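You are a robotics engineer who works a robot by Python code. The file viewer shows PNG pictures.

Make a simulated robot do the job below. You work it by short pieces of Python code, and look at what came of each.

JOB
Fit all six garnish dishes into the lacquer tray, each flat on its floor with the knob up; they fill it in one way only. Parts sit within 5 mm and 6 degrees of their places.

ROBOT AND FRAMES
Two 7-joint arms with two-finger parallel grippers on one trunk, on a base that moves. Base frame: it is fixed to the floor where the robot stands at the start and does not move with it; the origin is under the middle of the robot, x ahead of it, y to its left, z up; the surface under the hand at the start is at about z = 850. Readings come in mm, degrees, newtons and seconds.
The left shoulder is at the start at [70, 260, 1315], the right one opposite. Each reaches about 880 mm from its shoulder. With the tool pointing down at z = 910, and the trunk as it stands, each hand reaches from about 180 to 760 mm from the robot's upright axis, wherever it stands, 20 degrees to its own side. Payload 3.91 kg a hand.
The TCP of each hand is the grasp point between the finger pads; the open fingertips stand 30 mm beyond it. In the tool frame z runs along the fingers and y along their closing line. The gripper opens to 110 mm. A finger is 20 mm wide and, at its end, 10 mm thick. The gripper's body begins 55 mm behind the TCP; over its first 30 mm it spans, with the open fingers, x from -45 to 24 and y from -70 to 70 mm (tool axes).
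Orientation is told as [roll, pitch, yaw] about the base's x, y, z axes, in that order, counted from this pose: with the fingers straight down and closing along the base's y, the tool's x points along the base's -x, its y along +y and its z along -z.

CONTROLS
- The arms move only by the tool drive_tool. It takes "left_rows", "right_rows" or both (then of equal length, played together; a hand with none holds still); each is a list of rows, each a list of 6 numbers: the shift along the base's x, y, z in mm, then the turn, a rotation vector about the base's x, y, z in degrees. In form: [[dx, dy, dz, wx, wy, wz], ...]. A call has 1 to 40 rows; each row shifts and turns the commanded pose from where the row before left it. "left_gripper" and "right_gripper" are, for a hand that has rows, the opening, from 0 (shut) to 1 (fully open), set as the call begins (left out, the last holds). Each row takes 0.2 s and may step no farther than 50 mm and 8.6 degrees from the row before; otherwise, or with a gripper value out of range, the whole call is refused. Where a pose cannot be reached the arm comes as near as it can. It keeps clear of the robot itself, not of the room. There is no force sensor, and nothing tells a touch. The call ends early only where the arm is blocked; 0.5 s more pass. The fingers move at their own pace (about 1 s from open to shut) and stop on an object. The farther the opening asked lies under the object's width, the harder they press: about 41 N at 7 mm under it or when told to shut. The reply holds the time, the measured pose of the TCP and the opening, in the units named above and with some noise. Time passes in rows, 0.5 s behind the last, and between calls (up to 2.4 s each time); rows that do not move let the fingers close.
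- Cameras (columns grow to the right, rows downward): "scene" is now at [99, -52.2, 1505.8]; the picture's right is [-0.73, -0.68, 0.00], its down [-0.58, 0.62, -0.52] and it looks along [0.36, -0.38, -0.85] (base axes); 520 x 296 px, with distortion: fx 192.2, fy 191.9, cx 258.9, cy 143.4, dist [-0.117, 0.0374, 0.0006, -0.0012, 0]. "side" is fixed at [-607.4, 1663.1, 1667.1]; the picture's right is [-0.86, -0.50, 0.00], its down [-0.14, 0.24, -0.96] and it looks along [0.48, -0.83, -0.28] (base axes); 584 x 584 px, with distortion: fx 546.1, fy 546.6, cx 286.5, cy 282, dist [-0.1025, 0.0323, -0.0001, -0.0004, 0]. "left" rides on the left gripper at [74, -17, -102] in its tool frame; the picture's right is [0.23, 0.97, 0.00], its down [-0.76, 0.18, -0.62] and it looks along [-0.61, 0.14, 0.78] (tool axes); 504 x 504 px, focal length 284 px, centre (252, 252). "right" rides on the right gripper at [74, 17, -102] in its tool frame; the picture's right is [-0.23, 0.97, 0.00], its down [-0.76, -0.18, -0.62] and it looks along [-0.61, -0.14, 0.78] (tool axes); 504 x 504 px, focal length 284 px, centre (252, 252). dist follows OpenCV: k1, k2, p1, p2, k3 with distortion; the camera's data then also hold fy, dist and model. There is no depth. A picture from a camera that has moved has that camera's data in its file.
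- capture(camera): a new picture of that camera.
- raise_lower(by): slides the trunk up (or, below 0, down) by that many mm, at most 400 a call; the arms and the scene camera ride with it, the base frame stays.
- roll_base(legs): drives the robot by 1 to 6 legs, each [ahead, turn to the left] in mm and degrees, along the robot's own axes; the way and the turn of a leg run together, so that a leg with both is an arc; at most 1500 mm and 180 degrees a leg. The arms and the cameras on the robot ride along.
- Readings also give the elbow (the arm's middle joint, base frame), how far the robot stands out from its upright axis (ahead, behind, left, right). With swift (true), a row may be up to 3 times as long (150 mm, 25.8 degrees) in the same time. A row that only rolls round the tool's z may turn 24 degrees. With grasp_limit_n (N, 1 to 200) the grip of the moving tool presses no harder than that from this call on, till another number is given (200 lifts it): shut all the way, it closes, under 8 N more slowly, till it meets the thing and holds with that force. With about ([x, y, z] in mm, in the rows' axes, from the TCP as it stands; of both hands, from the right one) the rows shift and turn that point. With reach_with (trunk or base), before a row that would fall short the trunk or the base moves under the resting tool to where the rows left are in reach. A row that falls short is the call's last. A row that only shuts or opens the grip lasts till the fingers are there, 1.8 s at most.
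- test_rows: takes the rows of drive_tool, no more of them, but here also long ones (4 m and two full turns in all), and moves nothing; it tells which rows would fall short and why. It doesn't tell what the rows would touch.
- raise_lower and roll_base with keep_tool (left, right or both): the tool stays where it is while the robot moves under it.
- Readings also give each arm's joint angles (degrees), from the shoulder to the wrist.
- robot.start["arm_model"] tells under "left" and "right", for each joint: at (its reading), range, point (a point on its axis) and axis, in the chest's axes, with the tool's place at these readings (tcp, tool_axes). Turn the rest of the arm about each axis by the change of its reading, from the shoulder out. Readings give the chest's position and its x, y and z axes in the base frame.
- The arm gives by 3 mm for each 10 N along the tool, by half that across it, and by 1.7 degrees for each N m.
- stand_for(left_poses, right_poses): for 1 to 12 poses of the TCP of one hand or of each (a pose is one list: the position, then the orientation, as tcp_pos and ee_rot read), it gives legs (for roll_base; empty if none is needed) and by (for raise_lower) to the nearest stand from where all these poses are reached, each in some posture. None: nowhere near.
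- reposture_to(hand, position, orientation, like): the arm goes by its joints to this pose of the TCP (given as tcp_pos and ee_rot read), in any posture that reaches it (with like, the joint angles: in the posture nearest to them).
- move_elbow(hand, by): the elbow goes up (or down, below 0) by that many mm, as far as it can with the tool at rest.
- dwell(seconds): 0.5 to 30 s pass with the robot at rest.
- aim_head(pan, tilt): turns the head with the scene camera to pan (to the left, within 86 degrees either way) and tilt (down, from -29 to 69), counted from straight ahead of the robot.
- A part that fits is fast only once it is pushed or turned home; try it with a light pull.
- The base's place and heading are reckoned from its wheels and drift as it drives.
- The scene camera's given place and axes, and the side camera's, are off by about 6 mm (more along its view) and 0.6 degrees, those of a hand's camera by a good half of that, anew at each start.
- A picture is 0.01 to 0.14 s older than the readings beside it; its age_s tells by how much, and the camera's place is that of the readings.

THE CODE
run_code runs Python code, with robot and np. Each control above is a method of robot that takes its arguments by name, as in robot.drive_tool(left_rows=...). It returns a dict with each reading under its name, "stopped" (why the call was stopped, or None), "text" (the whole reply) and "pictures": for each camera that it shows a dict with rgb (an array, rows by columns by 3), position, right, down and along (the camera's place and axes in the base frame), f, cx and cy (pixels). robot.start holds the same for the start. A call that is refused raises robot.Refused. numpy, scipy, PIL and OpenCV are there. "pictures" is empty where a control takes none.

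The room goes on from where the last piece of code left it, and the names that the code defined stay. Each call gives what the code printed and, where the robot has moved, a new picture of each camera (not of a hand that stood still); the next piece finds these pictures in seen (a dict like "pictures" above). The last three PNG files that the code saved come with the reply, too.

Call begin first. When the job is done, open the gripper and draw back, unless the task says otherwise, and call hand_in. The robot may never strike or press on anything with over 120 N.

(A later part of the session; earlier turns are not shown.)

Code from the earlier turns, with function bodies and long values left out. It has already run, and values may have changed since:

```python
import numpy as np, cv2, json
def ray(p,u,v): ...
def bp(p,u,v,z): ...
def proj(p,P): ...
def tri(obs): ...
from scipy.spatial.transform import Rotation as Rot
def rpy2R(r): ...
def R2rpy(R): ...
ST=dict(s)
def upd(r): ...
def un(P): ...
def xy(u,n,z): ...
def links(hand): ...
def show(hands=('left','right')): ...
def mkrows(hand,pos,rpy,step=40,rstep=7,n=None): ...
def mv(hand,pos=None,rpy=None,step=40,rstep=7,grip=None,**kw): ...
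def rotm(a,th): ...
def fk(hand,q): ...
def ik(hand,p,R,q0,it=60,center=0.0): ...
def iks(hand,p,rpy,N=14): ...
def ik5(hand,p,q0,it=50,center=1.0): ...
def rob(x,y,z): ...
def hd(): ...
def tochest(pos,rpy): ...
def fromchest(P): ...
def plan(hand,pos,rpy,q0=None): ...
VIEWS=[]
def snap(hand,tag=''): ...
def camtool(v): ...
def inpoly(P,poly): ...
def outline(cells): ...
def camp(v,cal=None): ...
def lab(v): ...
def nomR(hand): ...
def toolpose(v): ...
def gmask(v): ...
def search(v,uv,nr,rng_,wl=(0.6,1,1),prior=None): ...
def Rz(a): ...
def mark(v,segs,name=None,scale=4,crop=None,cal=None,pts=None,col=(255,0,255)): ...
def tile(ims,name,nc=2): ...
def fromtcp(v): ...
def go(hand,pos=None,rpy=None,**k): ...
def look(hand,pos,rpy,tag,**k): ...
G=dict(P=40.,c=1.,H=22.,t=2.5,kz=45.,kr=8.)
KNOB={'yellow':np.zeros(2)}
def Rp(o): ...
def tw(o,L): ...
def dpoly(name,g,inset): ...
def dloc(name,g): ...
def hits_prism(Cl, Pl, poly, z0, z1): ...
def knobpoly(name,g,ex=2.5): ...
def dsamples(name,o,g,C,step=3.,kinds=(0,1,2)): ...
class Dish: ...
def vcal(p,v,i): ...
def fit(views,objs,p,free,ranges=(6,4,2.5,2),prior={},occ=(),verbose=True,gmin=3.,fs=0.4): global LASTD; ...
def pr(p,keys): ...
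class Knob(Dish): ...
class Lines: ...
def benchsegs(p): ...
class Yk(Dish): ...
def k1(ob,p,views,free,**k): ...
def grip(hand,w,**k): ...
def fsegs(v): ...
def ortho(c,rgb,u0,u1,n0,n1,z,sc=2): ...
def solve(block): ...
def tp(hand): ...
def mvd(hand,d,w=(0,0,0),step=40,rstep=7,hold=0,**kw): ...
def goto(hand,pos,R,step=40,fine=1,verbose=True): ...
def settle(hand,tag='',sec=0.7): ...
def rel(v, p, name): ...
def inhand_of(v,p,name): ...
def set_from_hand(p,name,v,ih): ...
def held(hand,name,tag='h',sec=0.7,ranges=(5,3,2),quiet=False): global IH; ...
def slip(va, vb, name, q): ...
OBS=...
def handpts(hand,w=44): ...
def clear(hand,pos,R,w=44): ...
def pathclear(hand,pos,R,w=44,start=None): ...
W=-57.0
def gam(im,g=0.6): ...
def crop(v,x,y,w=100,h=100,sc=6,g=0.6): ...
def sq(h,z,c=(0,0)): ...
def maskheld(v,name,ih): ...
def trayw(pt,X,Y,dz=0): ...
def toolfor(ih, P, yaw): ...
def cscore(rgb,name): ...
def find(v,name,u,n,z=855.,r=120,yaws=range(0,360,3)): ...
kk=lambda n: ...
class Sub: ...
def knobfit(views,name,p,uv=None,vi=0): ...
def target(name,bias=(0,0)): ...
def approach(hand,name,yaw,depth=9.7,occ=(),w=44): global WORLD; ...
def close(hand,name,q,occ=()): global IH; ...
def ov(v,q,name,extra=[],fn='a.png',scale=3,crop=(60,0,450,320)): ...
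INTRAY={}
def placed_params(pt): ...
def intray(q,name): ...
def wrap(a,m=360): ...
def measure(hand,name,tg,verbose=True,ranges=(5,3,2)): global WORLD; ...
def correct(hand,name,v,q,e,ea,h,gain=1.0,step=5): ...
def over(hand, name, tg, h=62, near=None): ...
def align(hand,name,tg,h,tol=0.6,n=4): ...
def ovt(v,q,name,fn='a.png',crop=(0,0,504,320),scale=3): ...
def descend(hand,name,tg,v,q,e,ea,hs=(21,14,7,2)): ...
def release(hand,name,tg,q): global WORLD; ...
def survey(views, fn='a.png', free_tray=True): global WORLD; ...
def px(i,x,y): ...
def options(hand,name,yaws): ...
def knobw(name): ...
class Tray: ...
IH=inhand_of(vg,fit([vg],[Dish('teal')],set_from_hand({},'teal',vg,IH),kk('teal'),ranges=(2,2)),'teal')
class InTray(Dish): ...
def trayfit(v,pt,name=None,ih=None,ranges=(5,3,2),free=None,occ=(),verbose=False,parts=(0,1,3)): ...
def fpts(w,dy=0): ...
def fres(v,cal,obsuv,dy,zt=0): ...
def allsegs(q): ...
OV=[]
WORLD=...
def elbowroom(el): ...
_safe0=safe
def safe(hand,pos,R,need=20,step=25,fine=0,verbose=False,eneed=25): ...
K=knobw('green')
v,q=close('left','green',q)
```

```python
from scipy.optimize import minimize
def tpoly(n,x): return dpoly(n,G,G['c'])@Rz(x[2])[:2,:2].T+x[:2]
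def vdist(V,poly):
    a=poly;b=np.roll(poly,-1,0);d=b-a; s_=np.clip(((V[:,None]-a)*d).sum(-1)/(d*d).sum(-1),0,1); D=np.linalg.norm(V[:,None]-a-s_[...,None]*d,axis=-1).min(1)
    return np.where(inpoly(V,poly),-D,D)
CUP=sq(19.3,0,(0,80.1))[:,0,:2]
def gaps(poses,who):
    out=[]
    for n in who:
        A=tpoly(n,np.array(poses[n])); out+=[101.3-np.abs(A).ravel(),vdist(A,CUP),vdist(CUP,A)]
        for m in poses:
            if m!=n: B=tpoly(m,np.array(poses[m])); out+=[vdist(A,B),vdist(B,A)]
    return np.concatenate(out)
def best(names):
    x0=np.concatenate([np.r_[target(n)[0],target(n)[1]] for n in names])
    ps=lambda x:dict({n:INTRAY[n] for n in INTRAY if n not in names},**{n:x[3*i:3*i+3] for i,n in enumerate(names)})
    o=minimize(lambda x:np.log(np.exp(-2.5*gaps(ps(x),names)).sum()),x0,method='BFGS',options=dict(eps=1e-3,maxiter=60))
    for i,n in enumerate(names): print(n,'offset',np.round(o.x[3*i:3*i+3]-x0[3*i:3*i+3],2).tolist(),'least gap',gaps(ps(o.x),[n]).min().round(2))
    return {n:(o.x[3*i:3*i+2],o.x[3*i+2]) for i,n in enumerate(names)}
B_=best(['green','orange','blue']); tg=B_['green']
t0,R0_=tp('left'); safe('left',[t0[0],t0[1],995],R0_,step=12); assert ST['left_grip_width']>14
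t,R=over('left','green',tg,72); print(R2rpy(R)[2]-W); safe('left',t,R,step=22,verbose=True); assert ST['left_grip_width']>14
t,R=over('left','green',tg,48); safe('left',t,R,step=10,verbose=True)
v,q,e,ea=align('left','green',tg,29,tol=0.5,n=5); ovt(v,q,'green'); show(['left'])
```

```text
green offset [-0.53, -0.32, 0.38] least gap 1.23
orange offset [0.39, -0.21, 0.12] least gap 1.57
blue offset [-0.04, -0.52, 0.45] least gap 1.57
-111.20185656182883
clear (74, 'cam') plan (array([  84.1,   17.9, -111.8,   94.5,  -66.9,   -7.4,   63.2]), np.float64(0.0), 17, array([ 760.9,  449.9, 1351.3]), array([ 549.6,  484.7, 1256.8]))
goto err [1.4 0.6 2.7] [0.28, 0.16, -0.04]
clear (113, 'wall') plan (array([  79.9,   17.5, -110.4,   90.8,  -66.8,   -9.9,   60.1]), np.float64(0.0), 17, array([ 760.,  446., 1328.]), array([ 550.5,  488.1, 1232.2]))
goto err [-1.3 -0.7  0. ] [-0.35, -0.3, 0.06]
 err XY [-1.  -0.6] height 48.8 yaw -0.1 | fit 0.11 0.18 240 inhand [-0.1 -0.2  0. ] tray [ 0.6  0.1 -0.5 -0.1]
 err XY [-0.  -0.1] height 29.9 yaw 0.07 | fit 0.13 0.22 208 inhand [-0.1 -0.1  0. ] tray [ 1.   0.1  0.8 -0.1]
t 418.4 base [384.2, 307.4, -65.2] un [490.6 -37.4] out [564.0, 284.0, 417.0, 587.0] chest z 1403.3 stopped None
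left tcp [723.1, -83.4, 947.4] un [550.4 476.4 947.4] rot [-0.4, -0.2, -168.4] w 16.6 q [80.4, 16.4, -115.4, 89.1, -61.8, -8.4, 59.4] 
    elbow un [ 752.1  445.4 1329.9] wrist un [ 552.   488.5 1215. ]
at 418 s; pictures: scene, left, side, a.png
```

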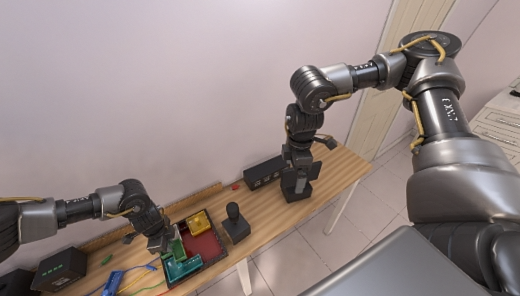

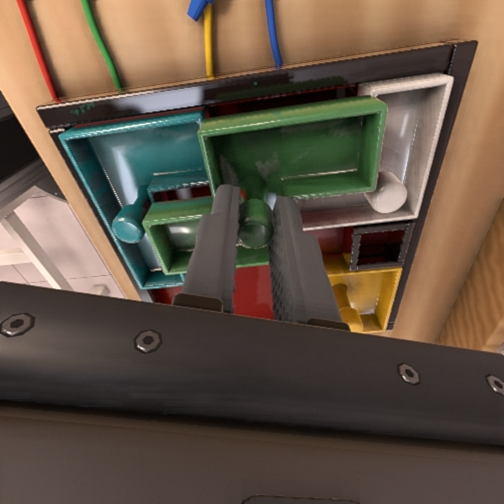

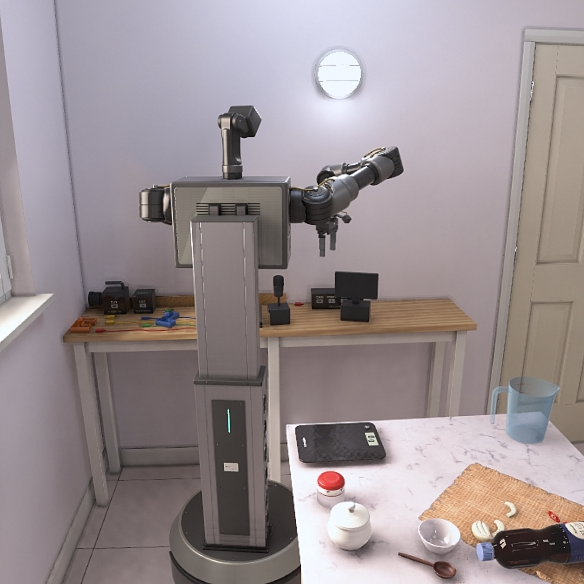

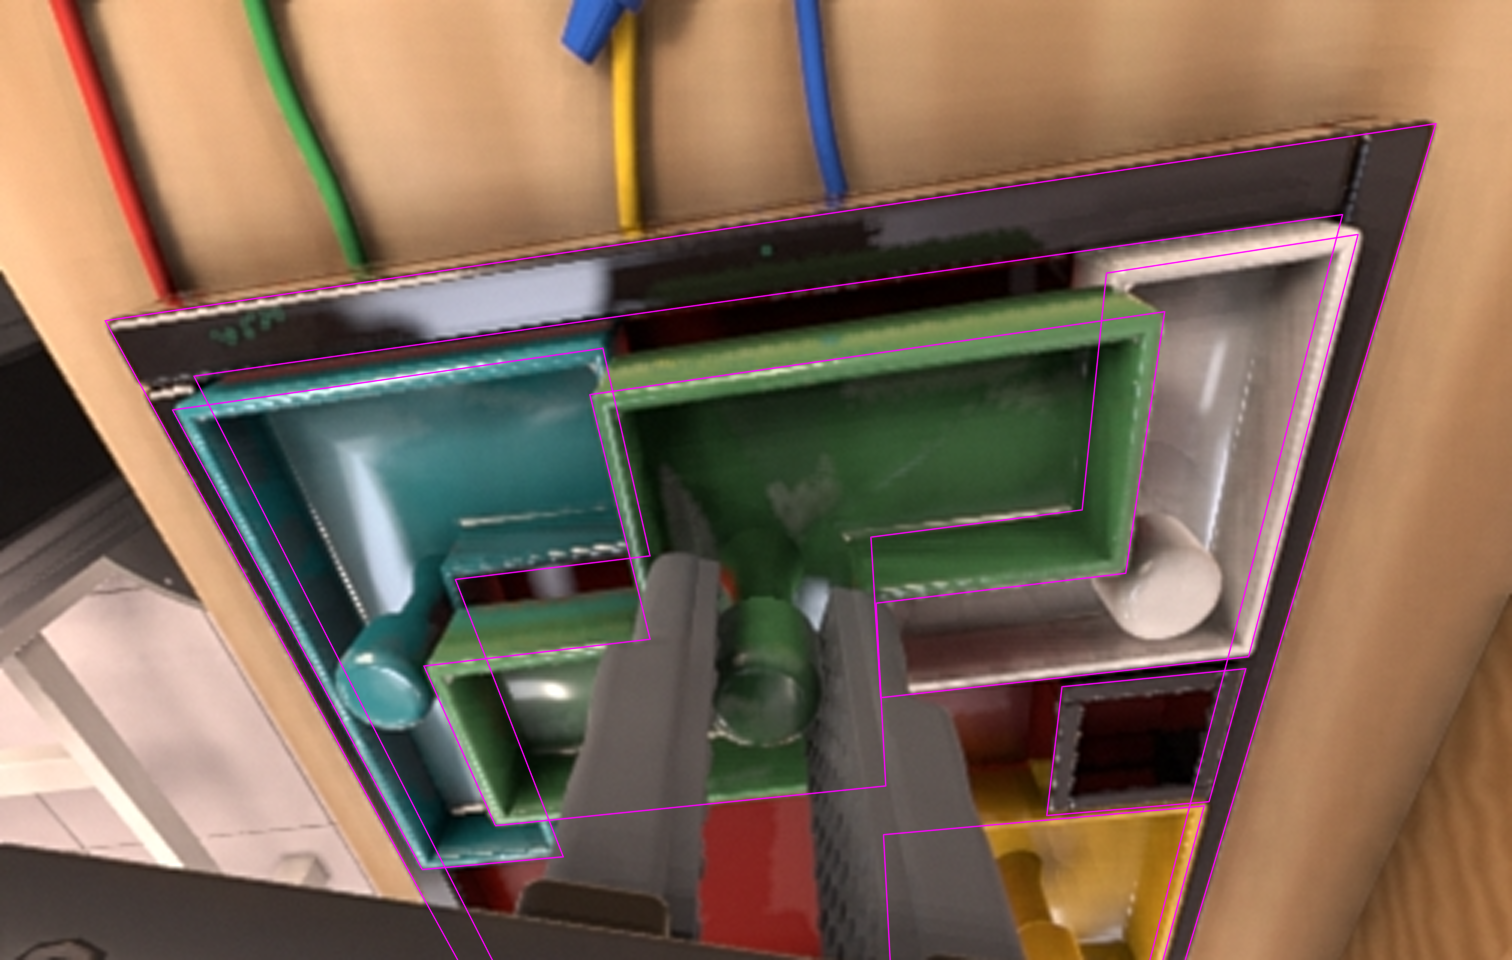

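```python
ok,(v,q,e,ea)=descend('left','green',tg,v,q,e,ea,hs=(24,19,13,7,2)); print(ok)
if ok:
    release('left','green',tg,q); safe('left',xy(540,470,1040),[0,0,W-110]); v1=settle('left','s')
    safe('left',xy(520,470,1070),[0,0,W-200],step=40); v2=settle('left','s'); survey([v2,v1])
else: ovt(v,q,'green')
```

```text
err XY [0.  0.3] height 23.0 yaw 0.09 | fit 0.18 0.22 211 inhand [-0.1 -0.1  0. ] tray [ 0.1  0.5 -0.  -0. ]
 err XY [0.4 0.2] height 20.0 yaw -0.0 | fit 0.16 0.37 192 inhand [-0.1 -0.1  0. ] tray [ 1.9 -0.8 -1.1  0. ]
 err XY [-0.1 -0.2] height 14.0 yaw -0.03 | fit 0.14 0.27 186 inhand [-0.1 -0.   0. ] tray [ 0.  -0.4 -0.9 -0. ]
 err XY [0.1 0.5] height 6.7 yaw 0.07 | fit 0.2 0.37 161 inhand [-0.1 -0.1  0. ] tray [-0.2 -0.2  0.3 -0. ]
 err XY [-0.5 -0.1] height 2.2 yaw -0.07 | fit 0.16 0.4 150 inhand [-0.1 -0.2 -0. ] tray [ 0.5  0.1 -1.2  0.1]
 err XY [-0.3  0.1] height -0.2 yaw -0.07 | fit 0.13 0.45 144 inhand [-0.1 -0.2  0. ] tray [ 0.2 -0.3  0.   0.1]
True
yellow off place [[-0.5, -0.3, -0.0, -0.2], [0.2, -0.0, -0.0, 0.0]]
white off place [[-0.9, 0.1, 0.0, 0.7], [-0.2, 0.5, -0.0, 0.3]]
teal off place [[-0.5, -1.7, 0.0, 0.2], [0.2, -1.0, -0.0, -0.1]]
green off place [[-0.5, -0.4, 0.0, 0.6], [0.1, 0.0, -0.1, 0.1]]
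at 437 s; pictures: scene, left, side, a.png
```

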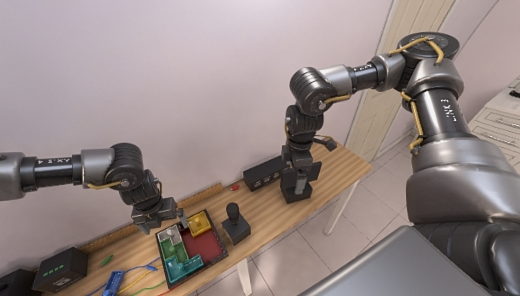

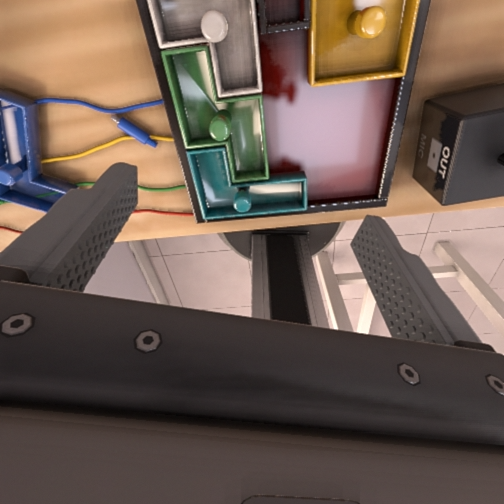

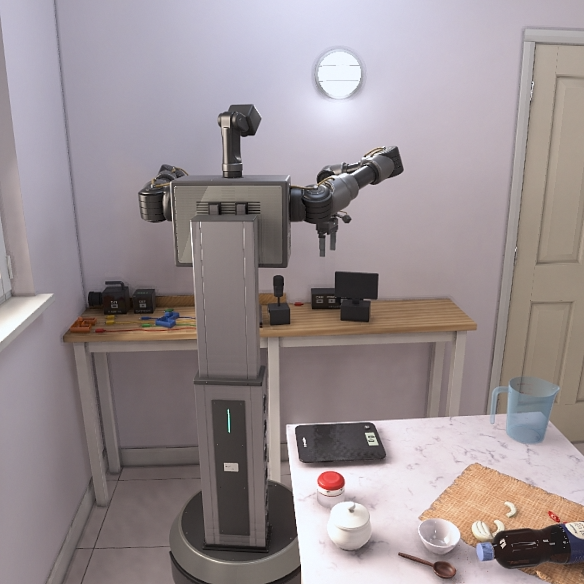

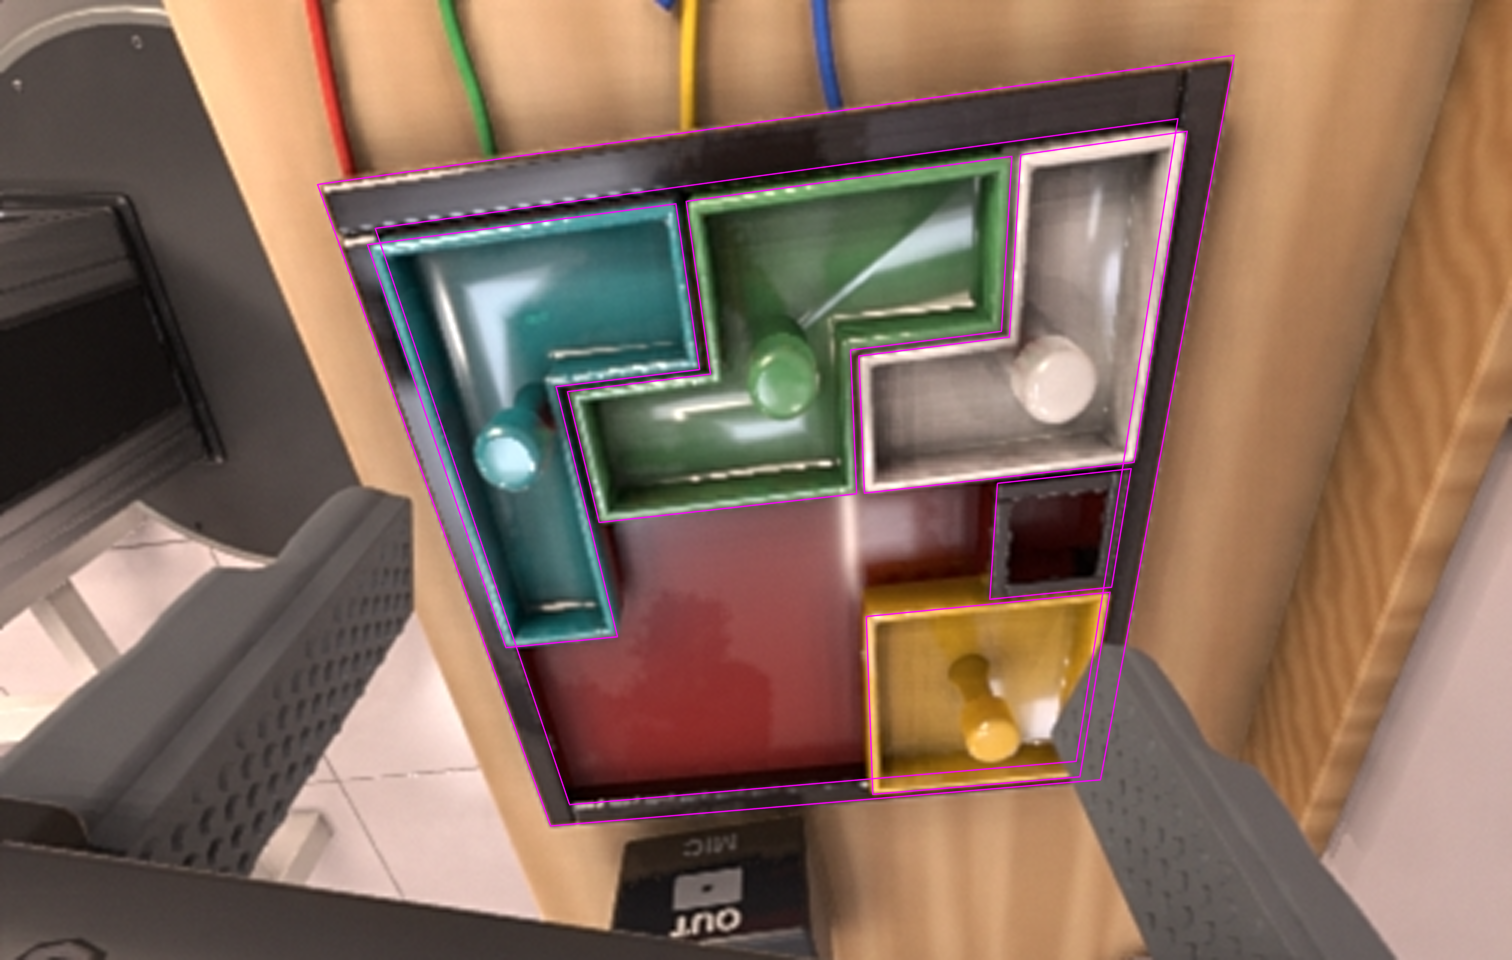

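```python
grip('left',40); K=knobw('blue'); safe('left',[K[0],K[1],1020],[0,0,W-135],step=30)
v,q=approach('left','blue',W-135,w=40); v,q=close('left','blue',q); ov(v,q,'blue',fn='b.png')
B_=best(['orange','blue']); tg=B_['blue']
t0,R0_=tp('left'); safe('left',[t0[0],t0[1],995],R0_,step=12); assert ST['left_grip_width']>14
t,R=over('left','blue',tg,72); print(R2rpy(R)[2]-W); safe('left',t,R,step=22,verbose=True); assert ST['left_grip_width']>14
v,q,e,ea=align('left','blue',tg,55,tol=1.5,n=2)
v,q,e,ea=align('left','blue',tg,29,tol=0.5,n=5); ovt(v,q,'blue'); show(['left'])
```

```text
blue 0:0.30(94)
 hover [ 0.5 -0.  57.6]
blue 0:0.28(77)
 near [-0.4 -0.6 20.6] z 854.4
blue 0:0.19(71)
 at [0.6 0.3 9.3] z 852.4
blue 0:0.22(69)
 gripped w 16.7 [-0.6  0.3 11.6]
blue 0:0.12(70)
w 16.7 knob in tool [ 0.1 -1.1  9.2] change [ 0.6 -1.4 -2.3] [-0.  -0.1 -0.3] tilt -0.14 -0.09
Traceback (most recent call last):
  File "code76", line 3, in <module>
    v,q=approach('left','blue',W-135,w=40); v,q=close('left','blue',q); ov(v,q,'blue',fn='b.png')
                                                ~~~~~^^^^^^^^^^^^^^^^^
  File "code47", line 27, in close
    mvd(hand,[0,0,4],step=2); v,q,ih=held(hand,name); assert v['w']>14 and abs(ih[0][2]-IH[0][2])<1.5,'slip'
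                                                             ^^^^^^^^^^^^^^^^^^^^^^^^^^^^^^^^^^^^^^^^
AssertionError: slip
at 449 s; pictures: scene, left, side
```

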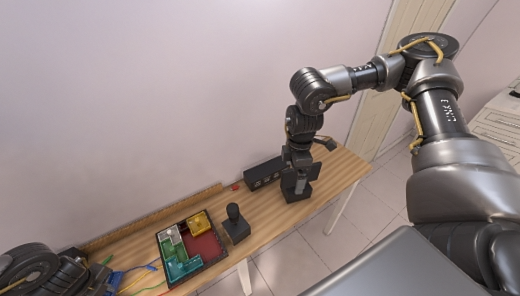

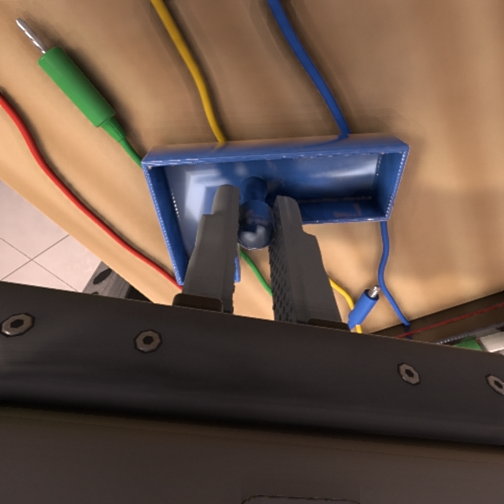

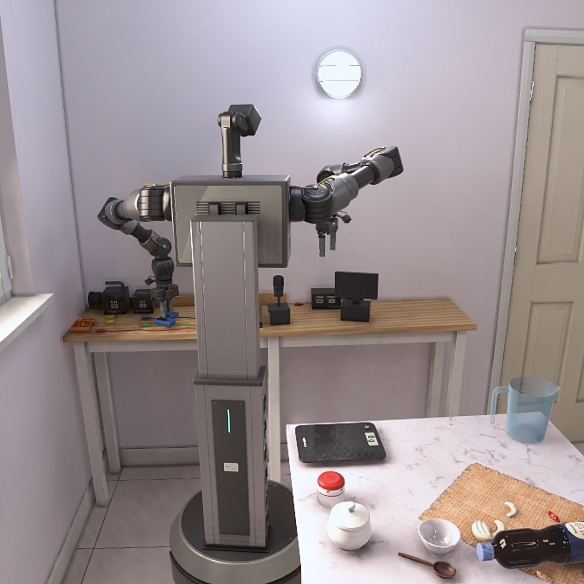

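```python
vg=[x for x in VIEWS if x['tag']=='g'][-1]; va=[x for x in VIEWS if x['tag']=='a'][-1]; vh=VIEWS[-1]; ims=[]
for vv_ in (va,vg,vh):
    q1=fit([vv_],[Dish('blue')],set_from_hand({},'blue',vv_,IH),kk('blue'),ranges=(4,3,2)); print(rel(vv_,q1,'blue')[0]); D_,o_=LASTD
    print([(int(k),int((D_[0][2]==k).sum()),round(float(np.median(o_[0][D_[0][2]==k])),2)) for k in np.unique(D_[0][2])])
    S=Dish('blue').segs(q1); ims.append(mark(dict(vv_,rgb=gam(vv_['rgb'],0.7)),list(S[:6])+list(S[12:])+list(Knob('blue').segs(q1)[:48]),scale=5,crop=np.array([125,125,425,315]),pts=D_[0][4]))
tile(ims[1:],'a.png',1)
```

```text
blue 0:0.22(70)
[0.5 0.4 9.2]
[(0, 6, -0.25), (1, 7, 0.28), (3, 7, -0.03), (4, 11, -0.03), (14, 7, -0.04), (17, 32, 0.19)]
blue 0:0.12(70)
[ 0.1 -1.1  9.3]
[(0, 19, -0.0), (3, 10, -0.02), (4, 11, 0.0), (17, 30, 0.03)]
blue 0:0.11(70)
[ 0.1 -1.1  9.2]
[(0, 19, -0.02), (3, 10, 0.01), (4, 11, 0.02), (17, 30, 0.01)]
at 449 s; pictures: a.png
```

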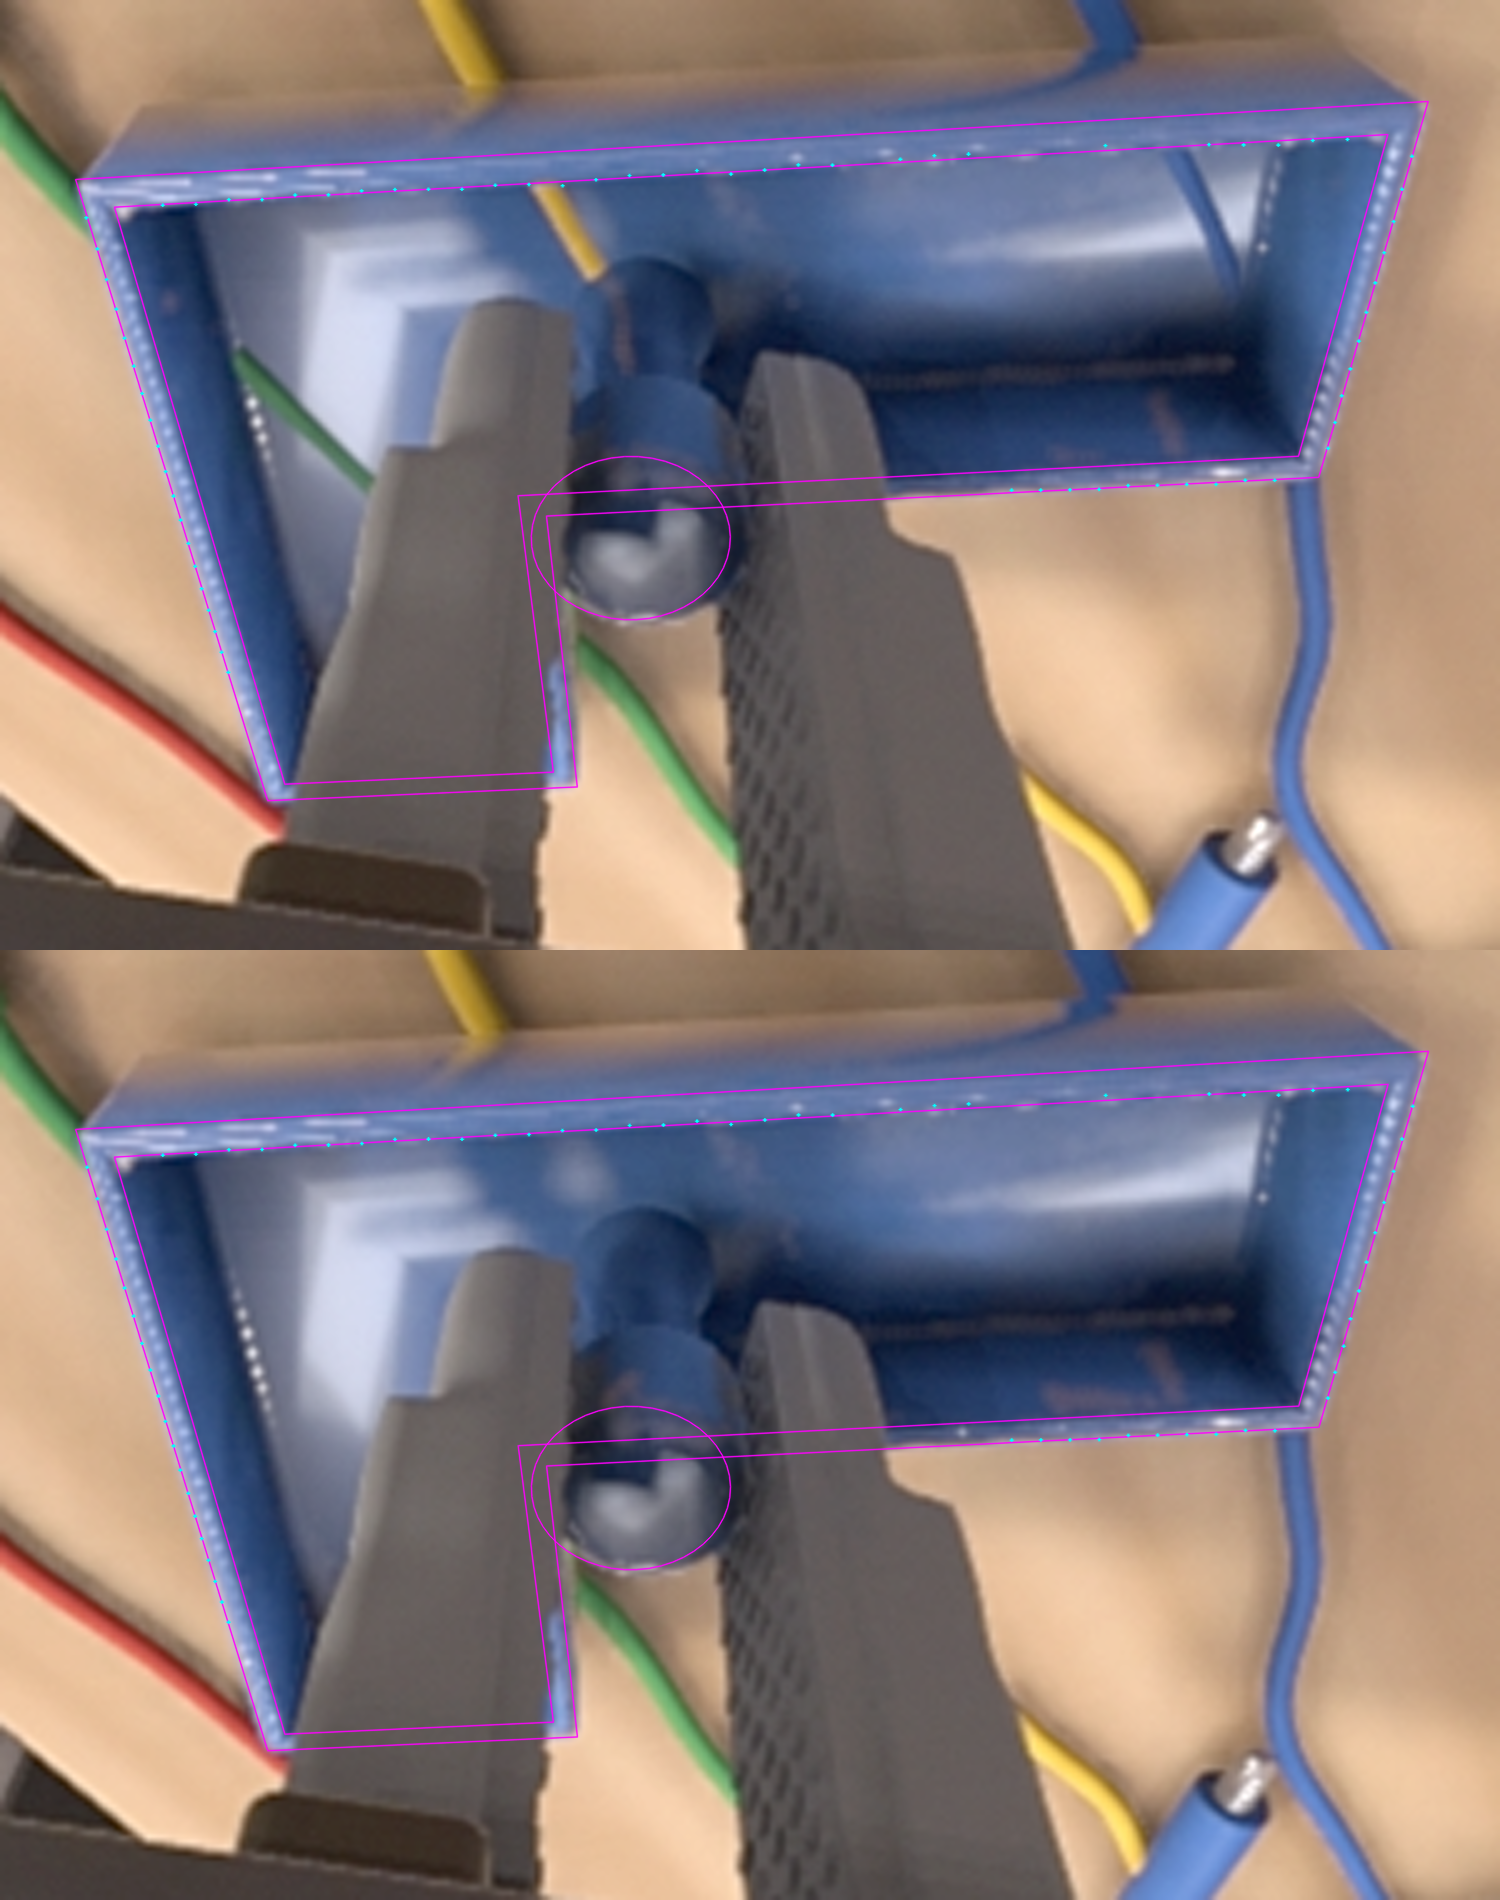

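```python
KNOB['blue']=np.array([-2.7,0.1])
q1=fit([vg],[Dish('blue')],set_from_hand({},'blue',vg,IH),kk('blue'),ranges=(4,3,2)); IH=inhand_of(vg,q1,'blue'); print(rel(vg,q1,'blue')[0])
mvd('left',[0,0,10],step=4); v,q,ih=held('left','blue')
B_=best(['orange','blue']); tg=B_['blue']
t0,R0_=tp('left'); safe('left',[t0[0],t0[1],995],R0_,step=12); assert ST['left_grip_width']>14
t,R=over('left','blue',tg,72); print(R2rpy(R)[2]-W); safe('left',t,R,step=22,verbose=True); assert ST['left_grip_width']>14
v,q,e,ea=align('left','blue',tg,55,tol=1.5,n=2)
v,q,e,ea=align('left','blue',tg,29,tol=0.5,n=5); ovt(v,q,'blue'); show(['left'])
```

```text
blue 0:0.12(70)
[0.7 0.3 9.3]
blue 0:0.11(72)
w 16.7 knob in tool [0.8 0.4 9.2] change [-0.   0.  -0.1] [ 0.1 -0.2  0.1] tilt -0.31 -0.12
orange offset [0.44, -0.46, 0.03] least gap 1.57
blue offset [0.07, -0.68, 0.35] least gap 1.57
-106.67750555529898
clear (99, 'mic') plan (array([  82.7,    8.1, -111.5,   88.1,  -67.1,   -6.8,   71.7]), np.float64(0.0), 17, array([ 695.9,  447.2, 1348.6]), array([ 482. ,  469.3, 1255.9]))
goto err [ 1.6  1.5 -2.8] [-0.0, 0.11, 0.03]
 err XY [3.  0.3] height 75.6 yaw -0.35 | fit 0.28 0.13 157 inhand [-0.2 -0.3 -0.1] tray [-0.   0.3 -0.5  0.1]
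 err XY [-1.7 -1.5] height 53.3 yaw 0.15 | fit 0.24 0.16 177 inhand [-0.1 -0.1 -0.1] tray [-0.4  1.  -0.6  0. ]
 err XY [-1.6 -1.5] height 53.4 yaw 0.15 | fit 0.24 0.16 176 inhand [-0.1 -0.1 -0.1] tray [-0.4  1.1 -0.6  0. ]
 err XY [-0.4  0.9] height 30.1 yaw 0.12 | fit 0.23 0.22 144 inhand [-0.1 -0.1 -0.1] tray [ 0.8  0.   0.  -0. ]
 err XY [ 0.  -0.3] height 29.0 yaw -0.37 | fit 0.24 0.24 142 inhand [-0.1 -0.1 -0.1] tray [-0.1 -1.3  0.3  0. ]
 err XY [ 0.1 -0.1] height 29.4 yaw 0.14 | fit 0.23 0.23 146 inhand [-0.1 -0.1 -0.1] tray [ 0.9 -0.2 -0.3  0. ]
t 463.4 base [384.2, 307.4, -65.2] un [490.6 -37.4] out [558.0, 284.0, 354.0, 587.0] chest z 1395.6 stopped None
left tcp [659.6, -110.4, 946.8] un [482.7 462.9 946.8] rot [0.3, 0.2, -163.5] w 16.7 q [78.8, 7.5, -111.5, 84.0, -66.0, -9.1, 68.6] 
    elbow un [ 695.2  441.9 1309.2] wrist un [ 483.1  472.2 1213.1]
at 463 s; pictures: scene, left, side, a.png
```

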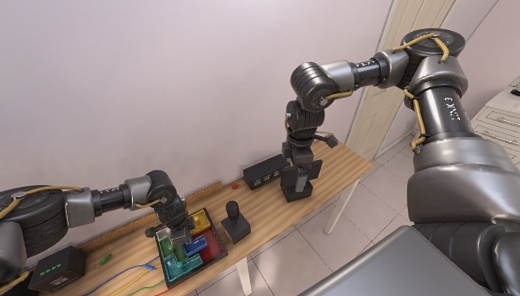

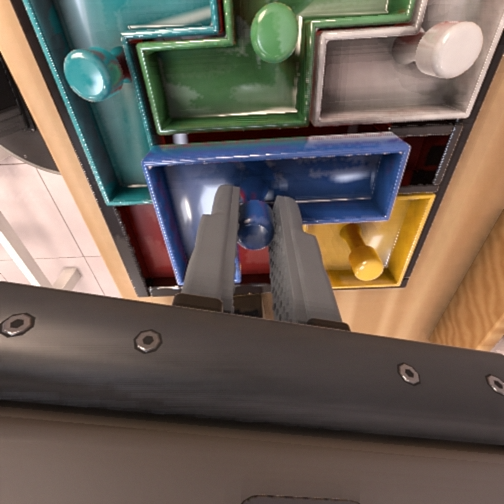

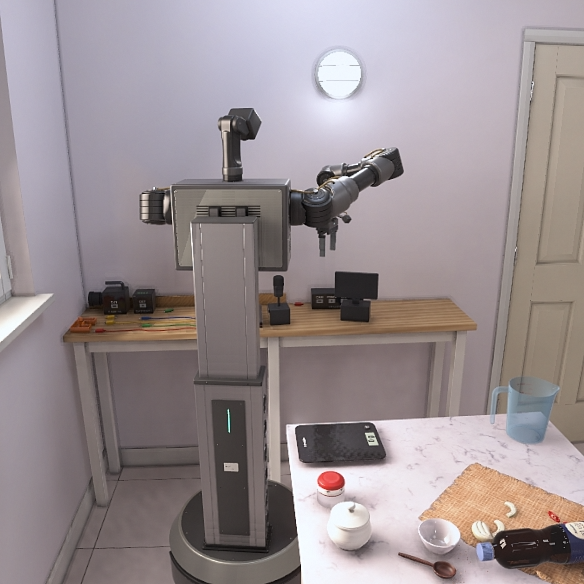

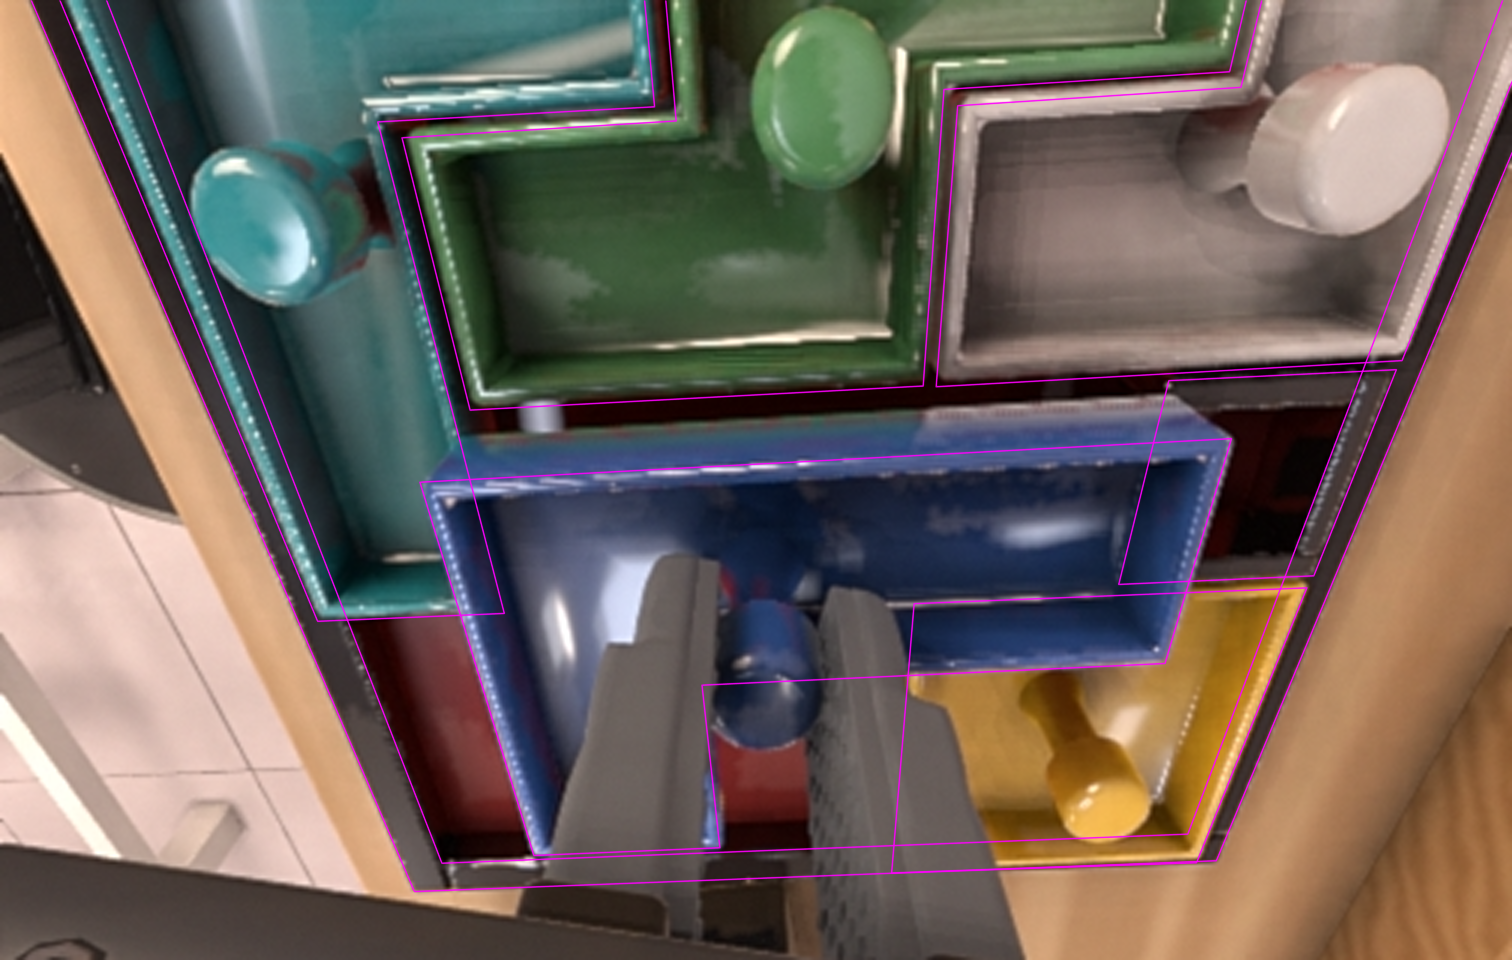

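```python
ok,(v,q,e,ea)=descend('left','blue',tg,v,q,e,ea,hs=(24,19,13,7,2)); print(ok)
if ok:
    release('left','blue',tg,q); safe('left',xy(520,470,1040),[0,0,W-110]); v1=settle('left','s')
    safe('left',xy(500,470,1070),[0,0,W-200],step=40); v2=settle('left','s'); survey([v2,v1])
else: ovt(v,q,'blue')
```

```text
err XY [-0.1  0. ] height 23.3 yaw 0.13 | fit 0.19 0.24 139 inhand [-0.1 -0.1 -0.1] tray [ 1.1  0.8 -0.7  0. ]
 err XY [0.1 0.3] height 19.6 yaw 0.1 | fit 0.19 0.26 130 inhand [-0.1 -0.1 -0.1] tray [ 0.9 -1.  -1.2  0. ]
 err XY [-0.   0.6] height 13.1 yaw 0.09 | fit 0.26 0.31 122 inhand [-0.1 -0.1 -0.1] tray [ 0.9 -1.4 -0.5  0. ]
 err XY [ 0.1 -0.6] height 5.9 yaw -0.53 | fit 0.26 0.28 112 inhand [-0.  -0.1 -0.1] tray [ 0.4 -0.1 -0.6  0. ]
 err XY [ 0.4 -0. ] height 1.5 yaw -0.08 | fit 0.25 0.4 108 inhand [-0.  -0.1 -0.1] tray [ 0.2 -0.2 -1.7  0.1]
 err XY [-0.1 -0.5] height -0.4 yaw -0.14 | fit 0.25 0.47 106 inhand [-0.  -0.1 -0.1] tray [ 0.6  0.4 -0.8  0. ]
True
yellow off place [[-0.1, 0.2, -0.0, -0.0], [-0.4, 0.2, -0.0, 0.3]]
white off place [[-1.0, 0.3, 0.0, 0.7], [-0.7, 0.7, -0.0, 0.5]]
teal off place [[-0.1, -1.7, 0.0, 0.2], [0.0, -1.2, -0.0, 0.1]]
green off place [[-0.4, -0.2, 0.0, 0.5], [-0.3, 0.1, -0.1, 0.3]]
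blue off place [[0.2, -0.9, -0.0, 0.5], [0.0, -0.7, 0.0, 0.3]]
at 482 s; pictures: scene, left, side, a.png
```

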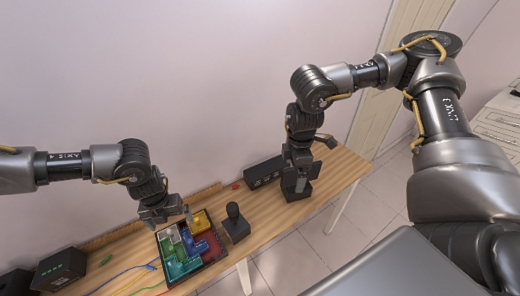

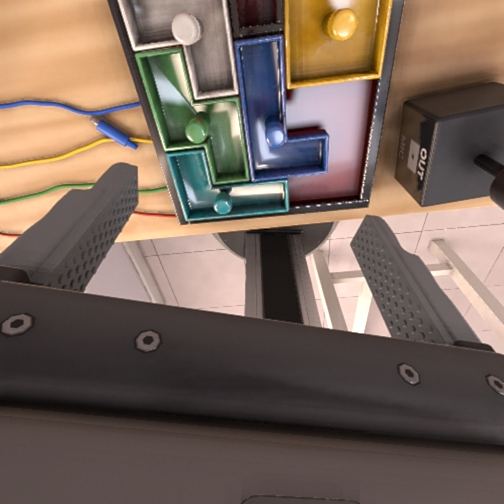

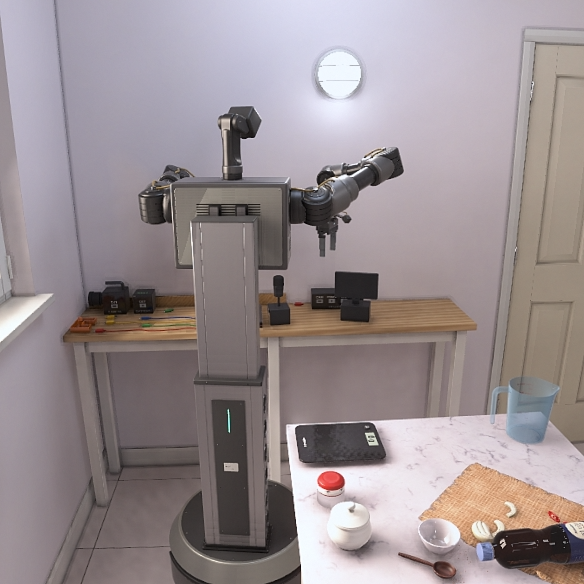

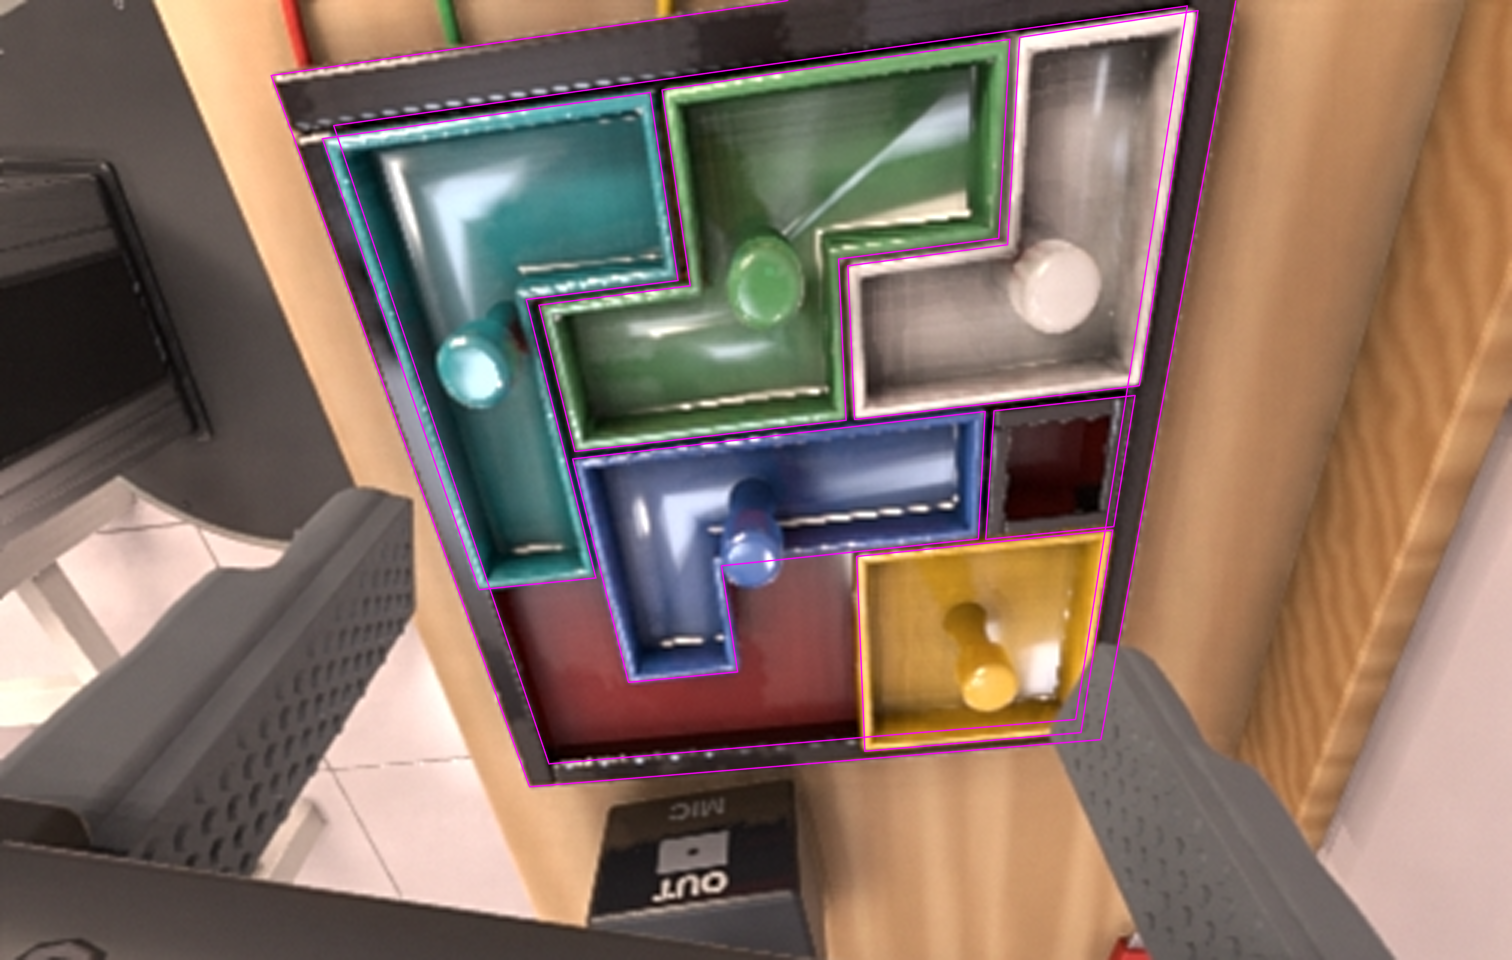

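```python
def leanR(yaw,tilt): return rpy2R([0,0,yaw])@Rot.from_rotvec([0,-tilt,0],degrees=True).as_matrix()
Rg_=leanR(32.1,10); print('tool z in un',np.round(un(Rg_[:,2]),2).tolist(),'tool x',np.round(un(Rg_[:,0]),2).tolist())
KO=knobw('orange'); print(un(KO),[ (t,clear('left',KO-leanR(32.1,t)[:,2]*10,leanR(32.1,t),40)) for t in (0,6,10,14)])
def family(pos,R,head,cz,base=None):
    bx,by=base if base is not None else ST['robot x, y, heading'][:2]; C=Rz(head); c=np.array([bx,by,cz]); p=C.T@(pos-c); Rr=C.T@R; out=[]
    for j1 in range(20,150,12):
        q,e,m,pts=ik('left',p,Rr,[j1,70,-(j1+30),70,-60,0,-130],it=40)
        if e<1.5 and m>0.5: out.append((un(pts[3]@C.T+c),m,q))
    if not out: return None
    E=np.array([o[0] for o in out]); b=max(out,key=lambda o:o[1]); return 'elbow u %d..%d z %d..%d best m %d q %s'%(E[:,0].min(),E[:,0].max(),E[:,2].min(),E[:,2].max(),b[1],np.round(b[2]))
for head in (-65,-50,-35):
    for cz in (1400,1330):
        print('head',head,'chest',cz)
        for nm,pos in (('grasp',KO-Rg_[:,2]*10),('hover',KO-Rg_[:,2]*70),('mid',xy(1030,430,980)),('in',xy(900,430,990))):
            print('   ',nm,family(pos,Rg_,head,cz))
```

```text
tool z in un [0.17, 0.01, -0.98] tool x [-0.98, -0.04, -0.17]
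[1131.2  437.4  893.1] [(0, (0, 'side')), (6, (5, 'side')), (10, (12, 'side')), (14, (19, 'side'))]
head -65 chest 1400
    grasp elbow u 1042..1052 z 1330..1349 best m 6 q [  76.   68. -132.   67.  -39.    4. -165.]
    hover elbow u 1063..1071 z 1364..1386 best m 5 q [  88.   74. -131.   77.  -50.   -1. -167.]
    mid elbow u 1060..1074 z 1311..1398 best m 19 q [  91.   73. -128.   94.  -58.  -11. -152.]
    in elbow u 996..1033 z 1315..1421 best m 18 q [  90.   62. -124.  109.  -65.  -17. -127.]
head -65 chest 1330
    grasp elbow u 1066..1071 z 1309..1320 best m 4 q [  97.   73. -143.   77.  -47.    2. -166.]
    hover elbow u 1080..1085 z 1318..1340 best m 4 q [ 110.   78. -141.   83.  -61.   -2. -168.]
    mid elbow u 1075..1082 z 1290..1349 best m 12 q [ 102.   78. -125.  100.  -72.  -10. -151.]
    in elbow u 1009..1037 z 1321..1395 best m 13 q [ 107.   62. -133.  116.  -70.  -10. -122.]
head -50 chest 1400
    grasp elbow u 1021..1028 z 1307..1324 best m 5 q [  80.   42. -141.   54.  -38.   14. -161.]
    hover elbow u 1043..1054 z 1347..1374 best m 7 q [  90.   47. -139.   66.  -46.    9. -162.]
    mid elbow u 1028..1058 z 1285..1411 best m 19 q [  89.   48. -125.   82.  -59.   -5. -152.]
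    in elbow u 965..1014 z 1312..1428 best m 18 q [  89.   38. -121.   95.  -66.  -10. -131.]
head -50 chest 1330
    grasp elbow u 1046..1052 z 1297..1310 best m 7 q [  91.   47. -140.   65.  -47.   10. -163.]
    hover elbow u 1058..1070 z 1316..1349 best m 9 q [ 100.   50. -138.   73.  -55.    7. -163.]
    mid elbow u 1036..1069 z 1289..1393 best m 16 q [  97.   52. -123.   89.  -68.   -4. -151.]
    in elbow u 976..1020 z 1316..1410 best m 17 q [ 102.   38. -128.  103.  -66.   -3. -126.]
head -35 chest 1400
    grasp None
    hover elbow u 981..981 z 1326..1333 best m 5 q [  83.   19. -141.   39.  -48.   23. -167.]
    mid elbow u 979..1008 z 1327..1396 best m 13 q [  90.   21. -133.   64.  -54.    8. -154.]
    in elbow u 931..972 z 1305..1414 best m 19 q [  91.   14. -128.   78.  -60.    1. -137.]
head -35 chest 1330
    grasp elbow u 983..983 z 1263..1267 best m 3 q [  84.   19. -141.   38.  -49.   25. -168.]
    hover elbow u 1001..1007 z 1315..1333 best m 4 q [  92.   23. -137.   50.  -55.   20. -168.]
    mid elbow u 990..1024 z 1281..1381 best m 16 q [  97.   24. -131.   71.  -60.    9. -154.]
    in elbow u 940..982 z 1308..1398 best m 18 q [  98.   16. -124.   85.  -66.    4. -135.]
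at 482 s; pictures: none, as the robot has not moved
```

```python
Rg_=leanR(32.1+3,16); gp=lambda K,back=0: K-[0,0,7]-Rg_[:,2]*(16.5+back)
print(clear('left',gp(KO),Rg_,40),family(gp(KO),Rg_,hd(),1400)); print(family(gp(KO,60),Rg_,hd(),1400))
grip('left',40)
safe('left',xy(700,440,1020),[0,0,W-230],step=35)
safe('left',xy(880,430,1000),Rg_,step=30,verbose=True); show(['left'])
safe('left',xy(1000,432,980),Rg_,step=20,verbose=True); show(['left']); w1=settle('left','o')
safe('left',xy(1070,436,965),Rg_,step=12,verbose=True); show(['left']); w2=settle('left','o')
Od=Dish('orange'); WORLD=fit([w1,w2],[Od],WORLD,kk('orange'),ranges=(6,4,2)); pr(WORLD,kk('orange')); knobfit([w1,w2,OV[3]],'orange',WORLD); print(un(knobw('orange')))
ov(w2,WORLD,'orange',list(Knob('orange').segs(WORLD)[:48]))
```

```text
(26, 'side') elbow u 1035..1054 z 1309..1348 best m 13 q [  76.   66. -133.   70.  -41.   -4. -159.]
elbow u 1055..1071 z 1319..1385 best m 13 q [  87.   72. -131.   80.  -53.   -9. -159.]
clear (93, 'batt') plan (array([  86.9,   56.8, -118.7,  111.3,  -75.9,  -19.5, -113.7]), np.float64(0.0), 8, array([ 992.9,  351.9, 1372.5]), array([ 817.9,  454.6, 1255.8]))
goto err [-0.8 -0.3 -0. ] [-0.02, -0.05, -0.03]
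t 486.9 base [384.2, 307.4, -65.2] un [490.6 -37.4] out [500.0, 284.0, 636.0, 587.0] chest z 1399.6 stopped None
left tcp [971.8, 140.1, 1001.1] un [ 881.8  431.9 1001.1] rot [0.1, -16.0, 34.9] w 39.6 q [93.7, 54.3, -129.7, 111.7, -69.6, -17.4, -112.9] 
    elbow un [ 981.2  363.1 1398.2] wrist un [ 817.5  453.2 1257.7]
clear (70, 'cam') plan (array([  74.8,   71.1, -105. ,   97.8,  -71.3,  -21.5, -141.9]), np.float64(0.0), 13, array([1053.9,  274.7, 1352.7]), array([ 949.5,  450.2, 1238.2]))
goto err [-0.9 -0.2 -1.6] [0.1, -0.03, -0.11]
t 488.8 base [384.2, 307.4, -65.2] un [490.6 -37.4] out [500.0, 284.0, 680.0, 587.0] chest z 1397.2 stopped None
left tcp [1070.9, 207.4, 981.6] un [1001.5  432.1  981.6] rot [0.0, -16.0, 35.0] w 39.6 q [88.1, 69.4, -123.6, 98.8, -65.4, -18.1, -139.8] 
    elbow un [1048.6  285.6 1375.4] wrist un [ 946.8  448.5 1239.4]
clear (63, 'cam') plan (array([  70.4,   74.6, -102.4,   86.1,  -64.5,  -17.9, -157.3]), np.float64(0.0), 15, array([1065.7,  252.3, 1347.7]), array([1018.5,  445.9, 1224.7]))
goto err [-1.1 -0.4  2.1] [0.1, 0.02, -0.08]
t 491.2 base [384.2, 307.4, -65.2] un [490.6 -37.4] out [500.0, 284.0, 683.0, 587.0] chest z 1397.2 stopped None
left tcp [1131.5, 243.7, 964.3] un [1072.1  436.3  964.3] rot [0.0, -16.0, 35.0] w 39.6 q [85.2, 72.9, -124.0, 87.1, -58.3, -14.0, -154.1] 
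    elbow un [1062.1  263.7 1369.7] wrist un [1015.3  444.  1224. ]
orange 0:1.60(59) 1:0.14(108)
orange.x=1173.33, orange.y=270.86, orange.z=852.97, orange.yaw=212.51
orange 0:0.94(35) 1:0.25(31) 2:0.20(35)
orange knob [-9.  -0.7] in cells [0.68, 1.48]
[1130.9  437.   893.4]
at 492 s; pictures: scene, left, side, a.png
```

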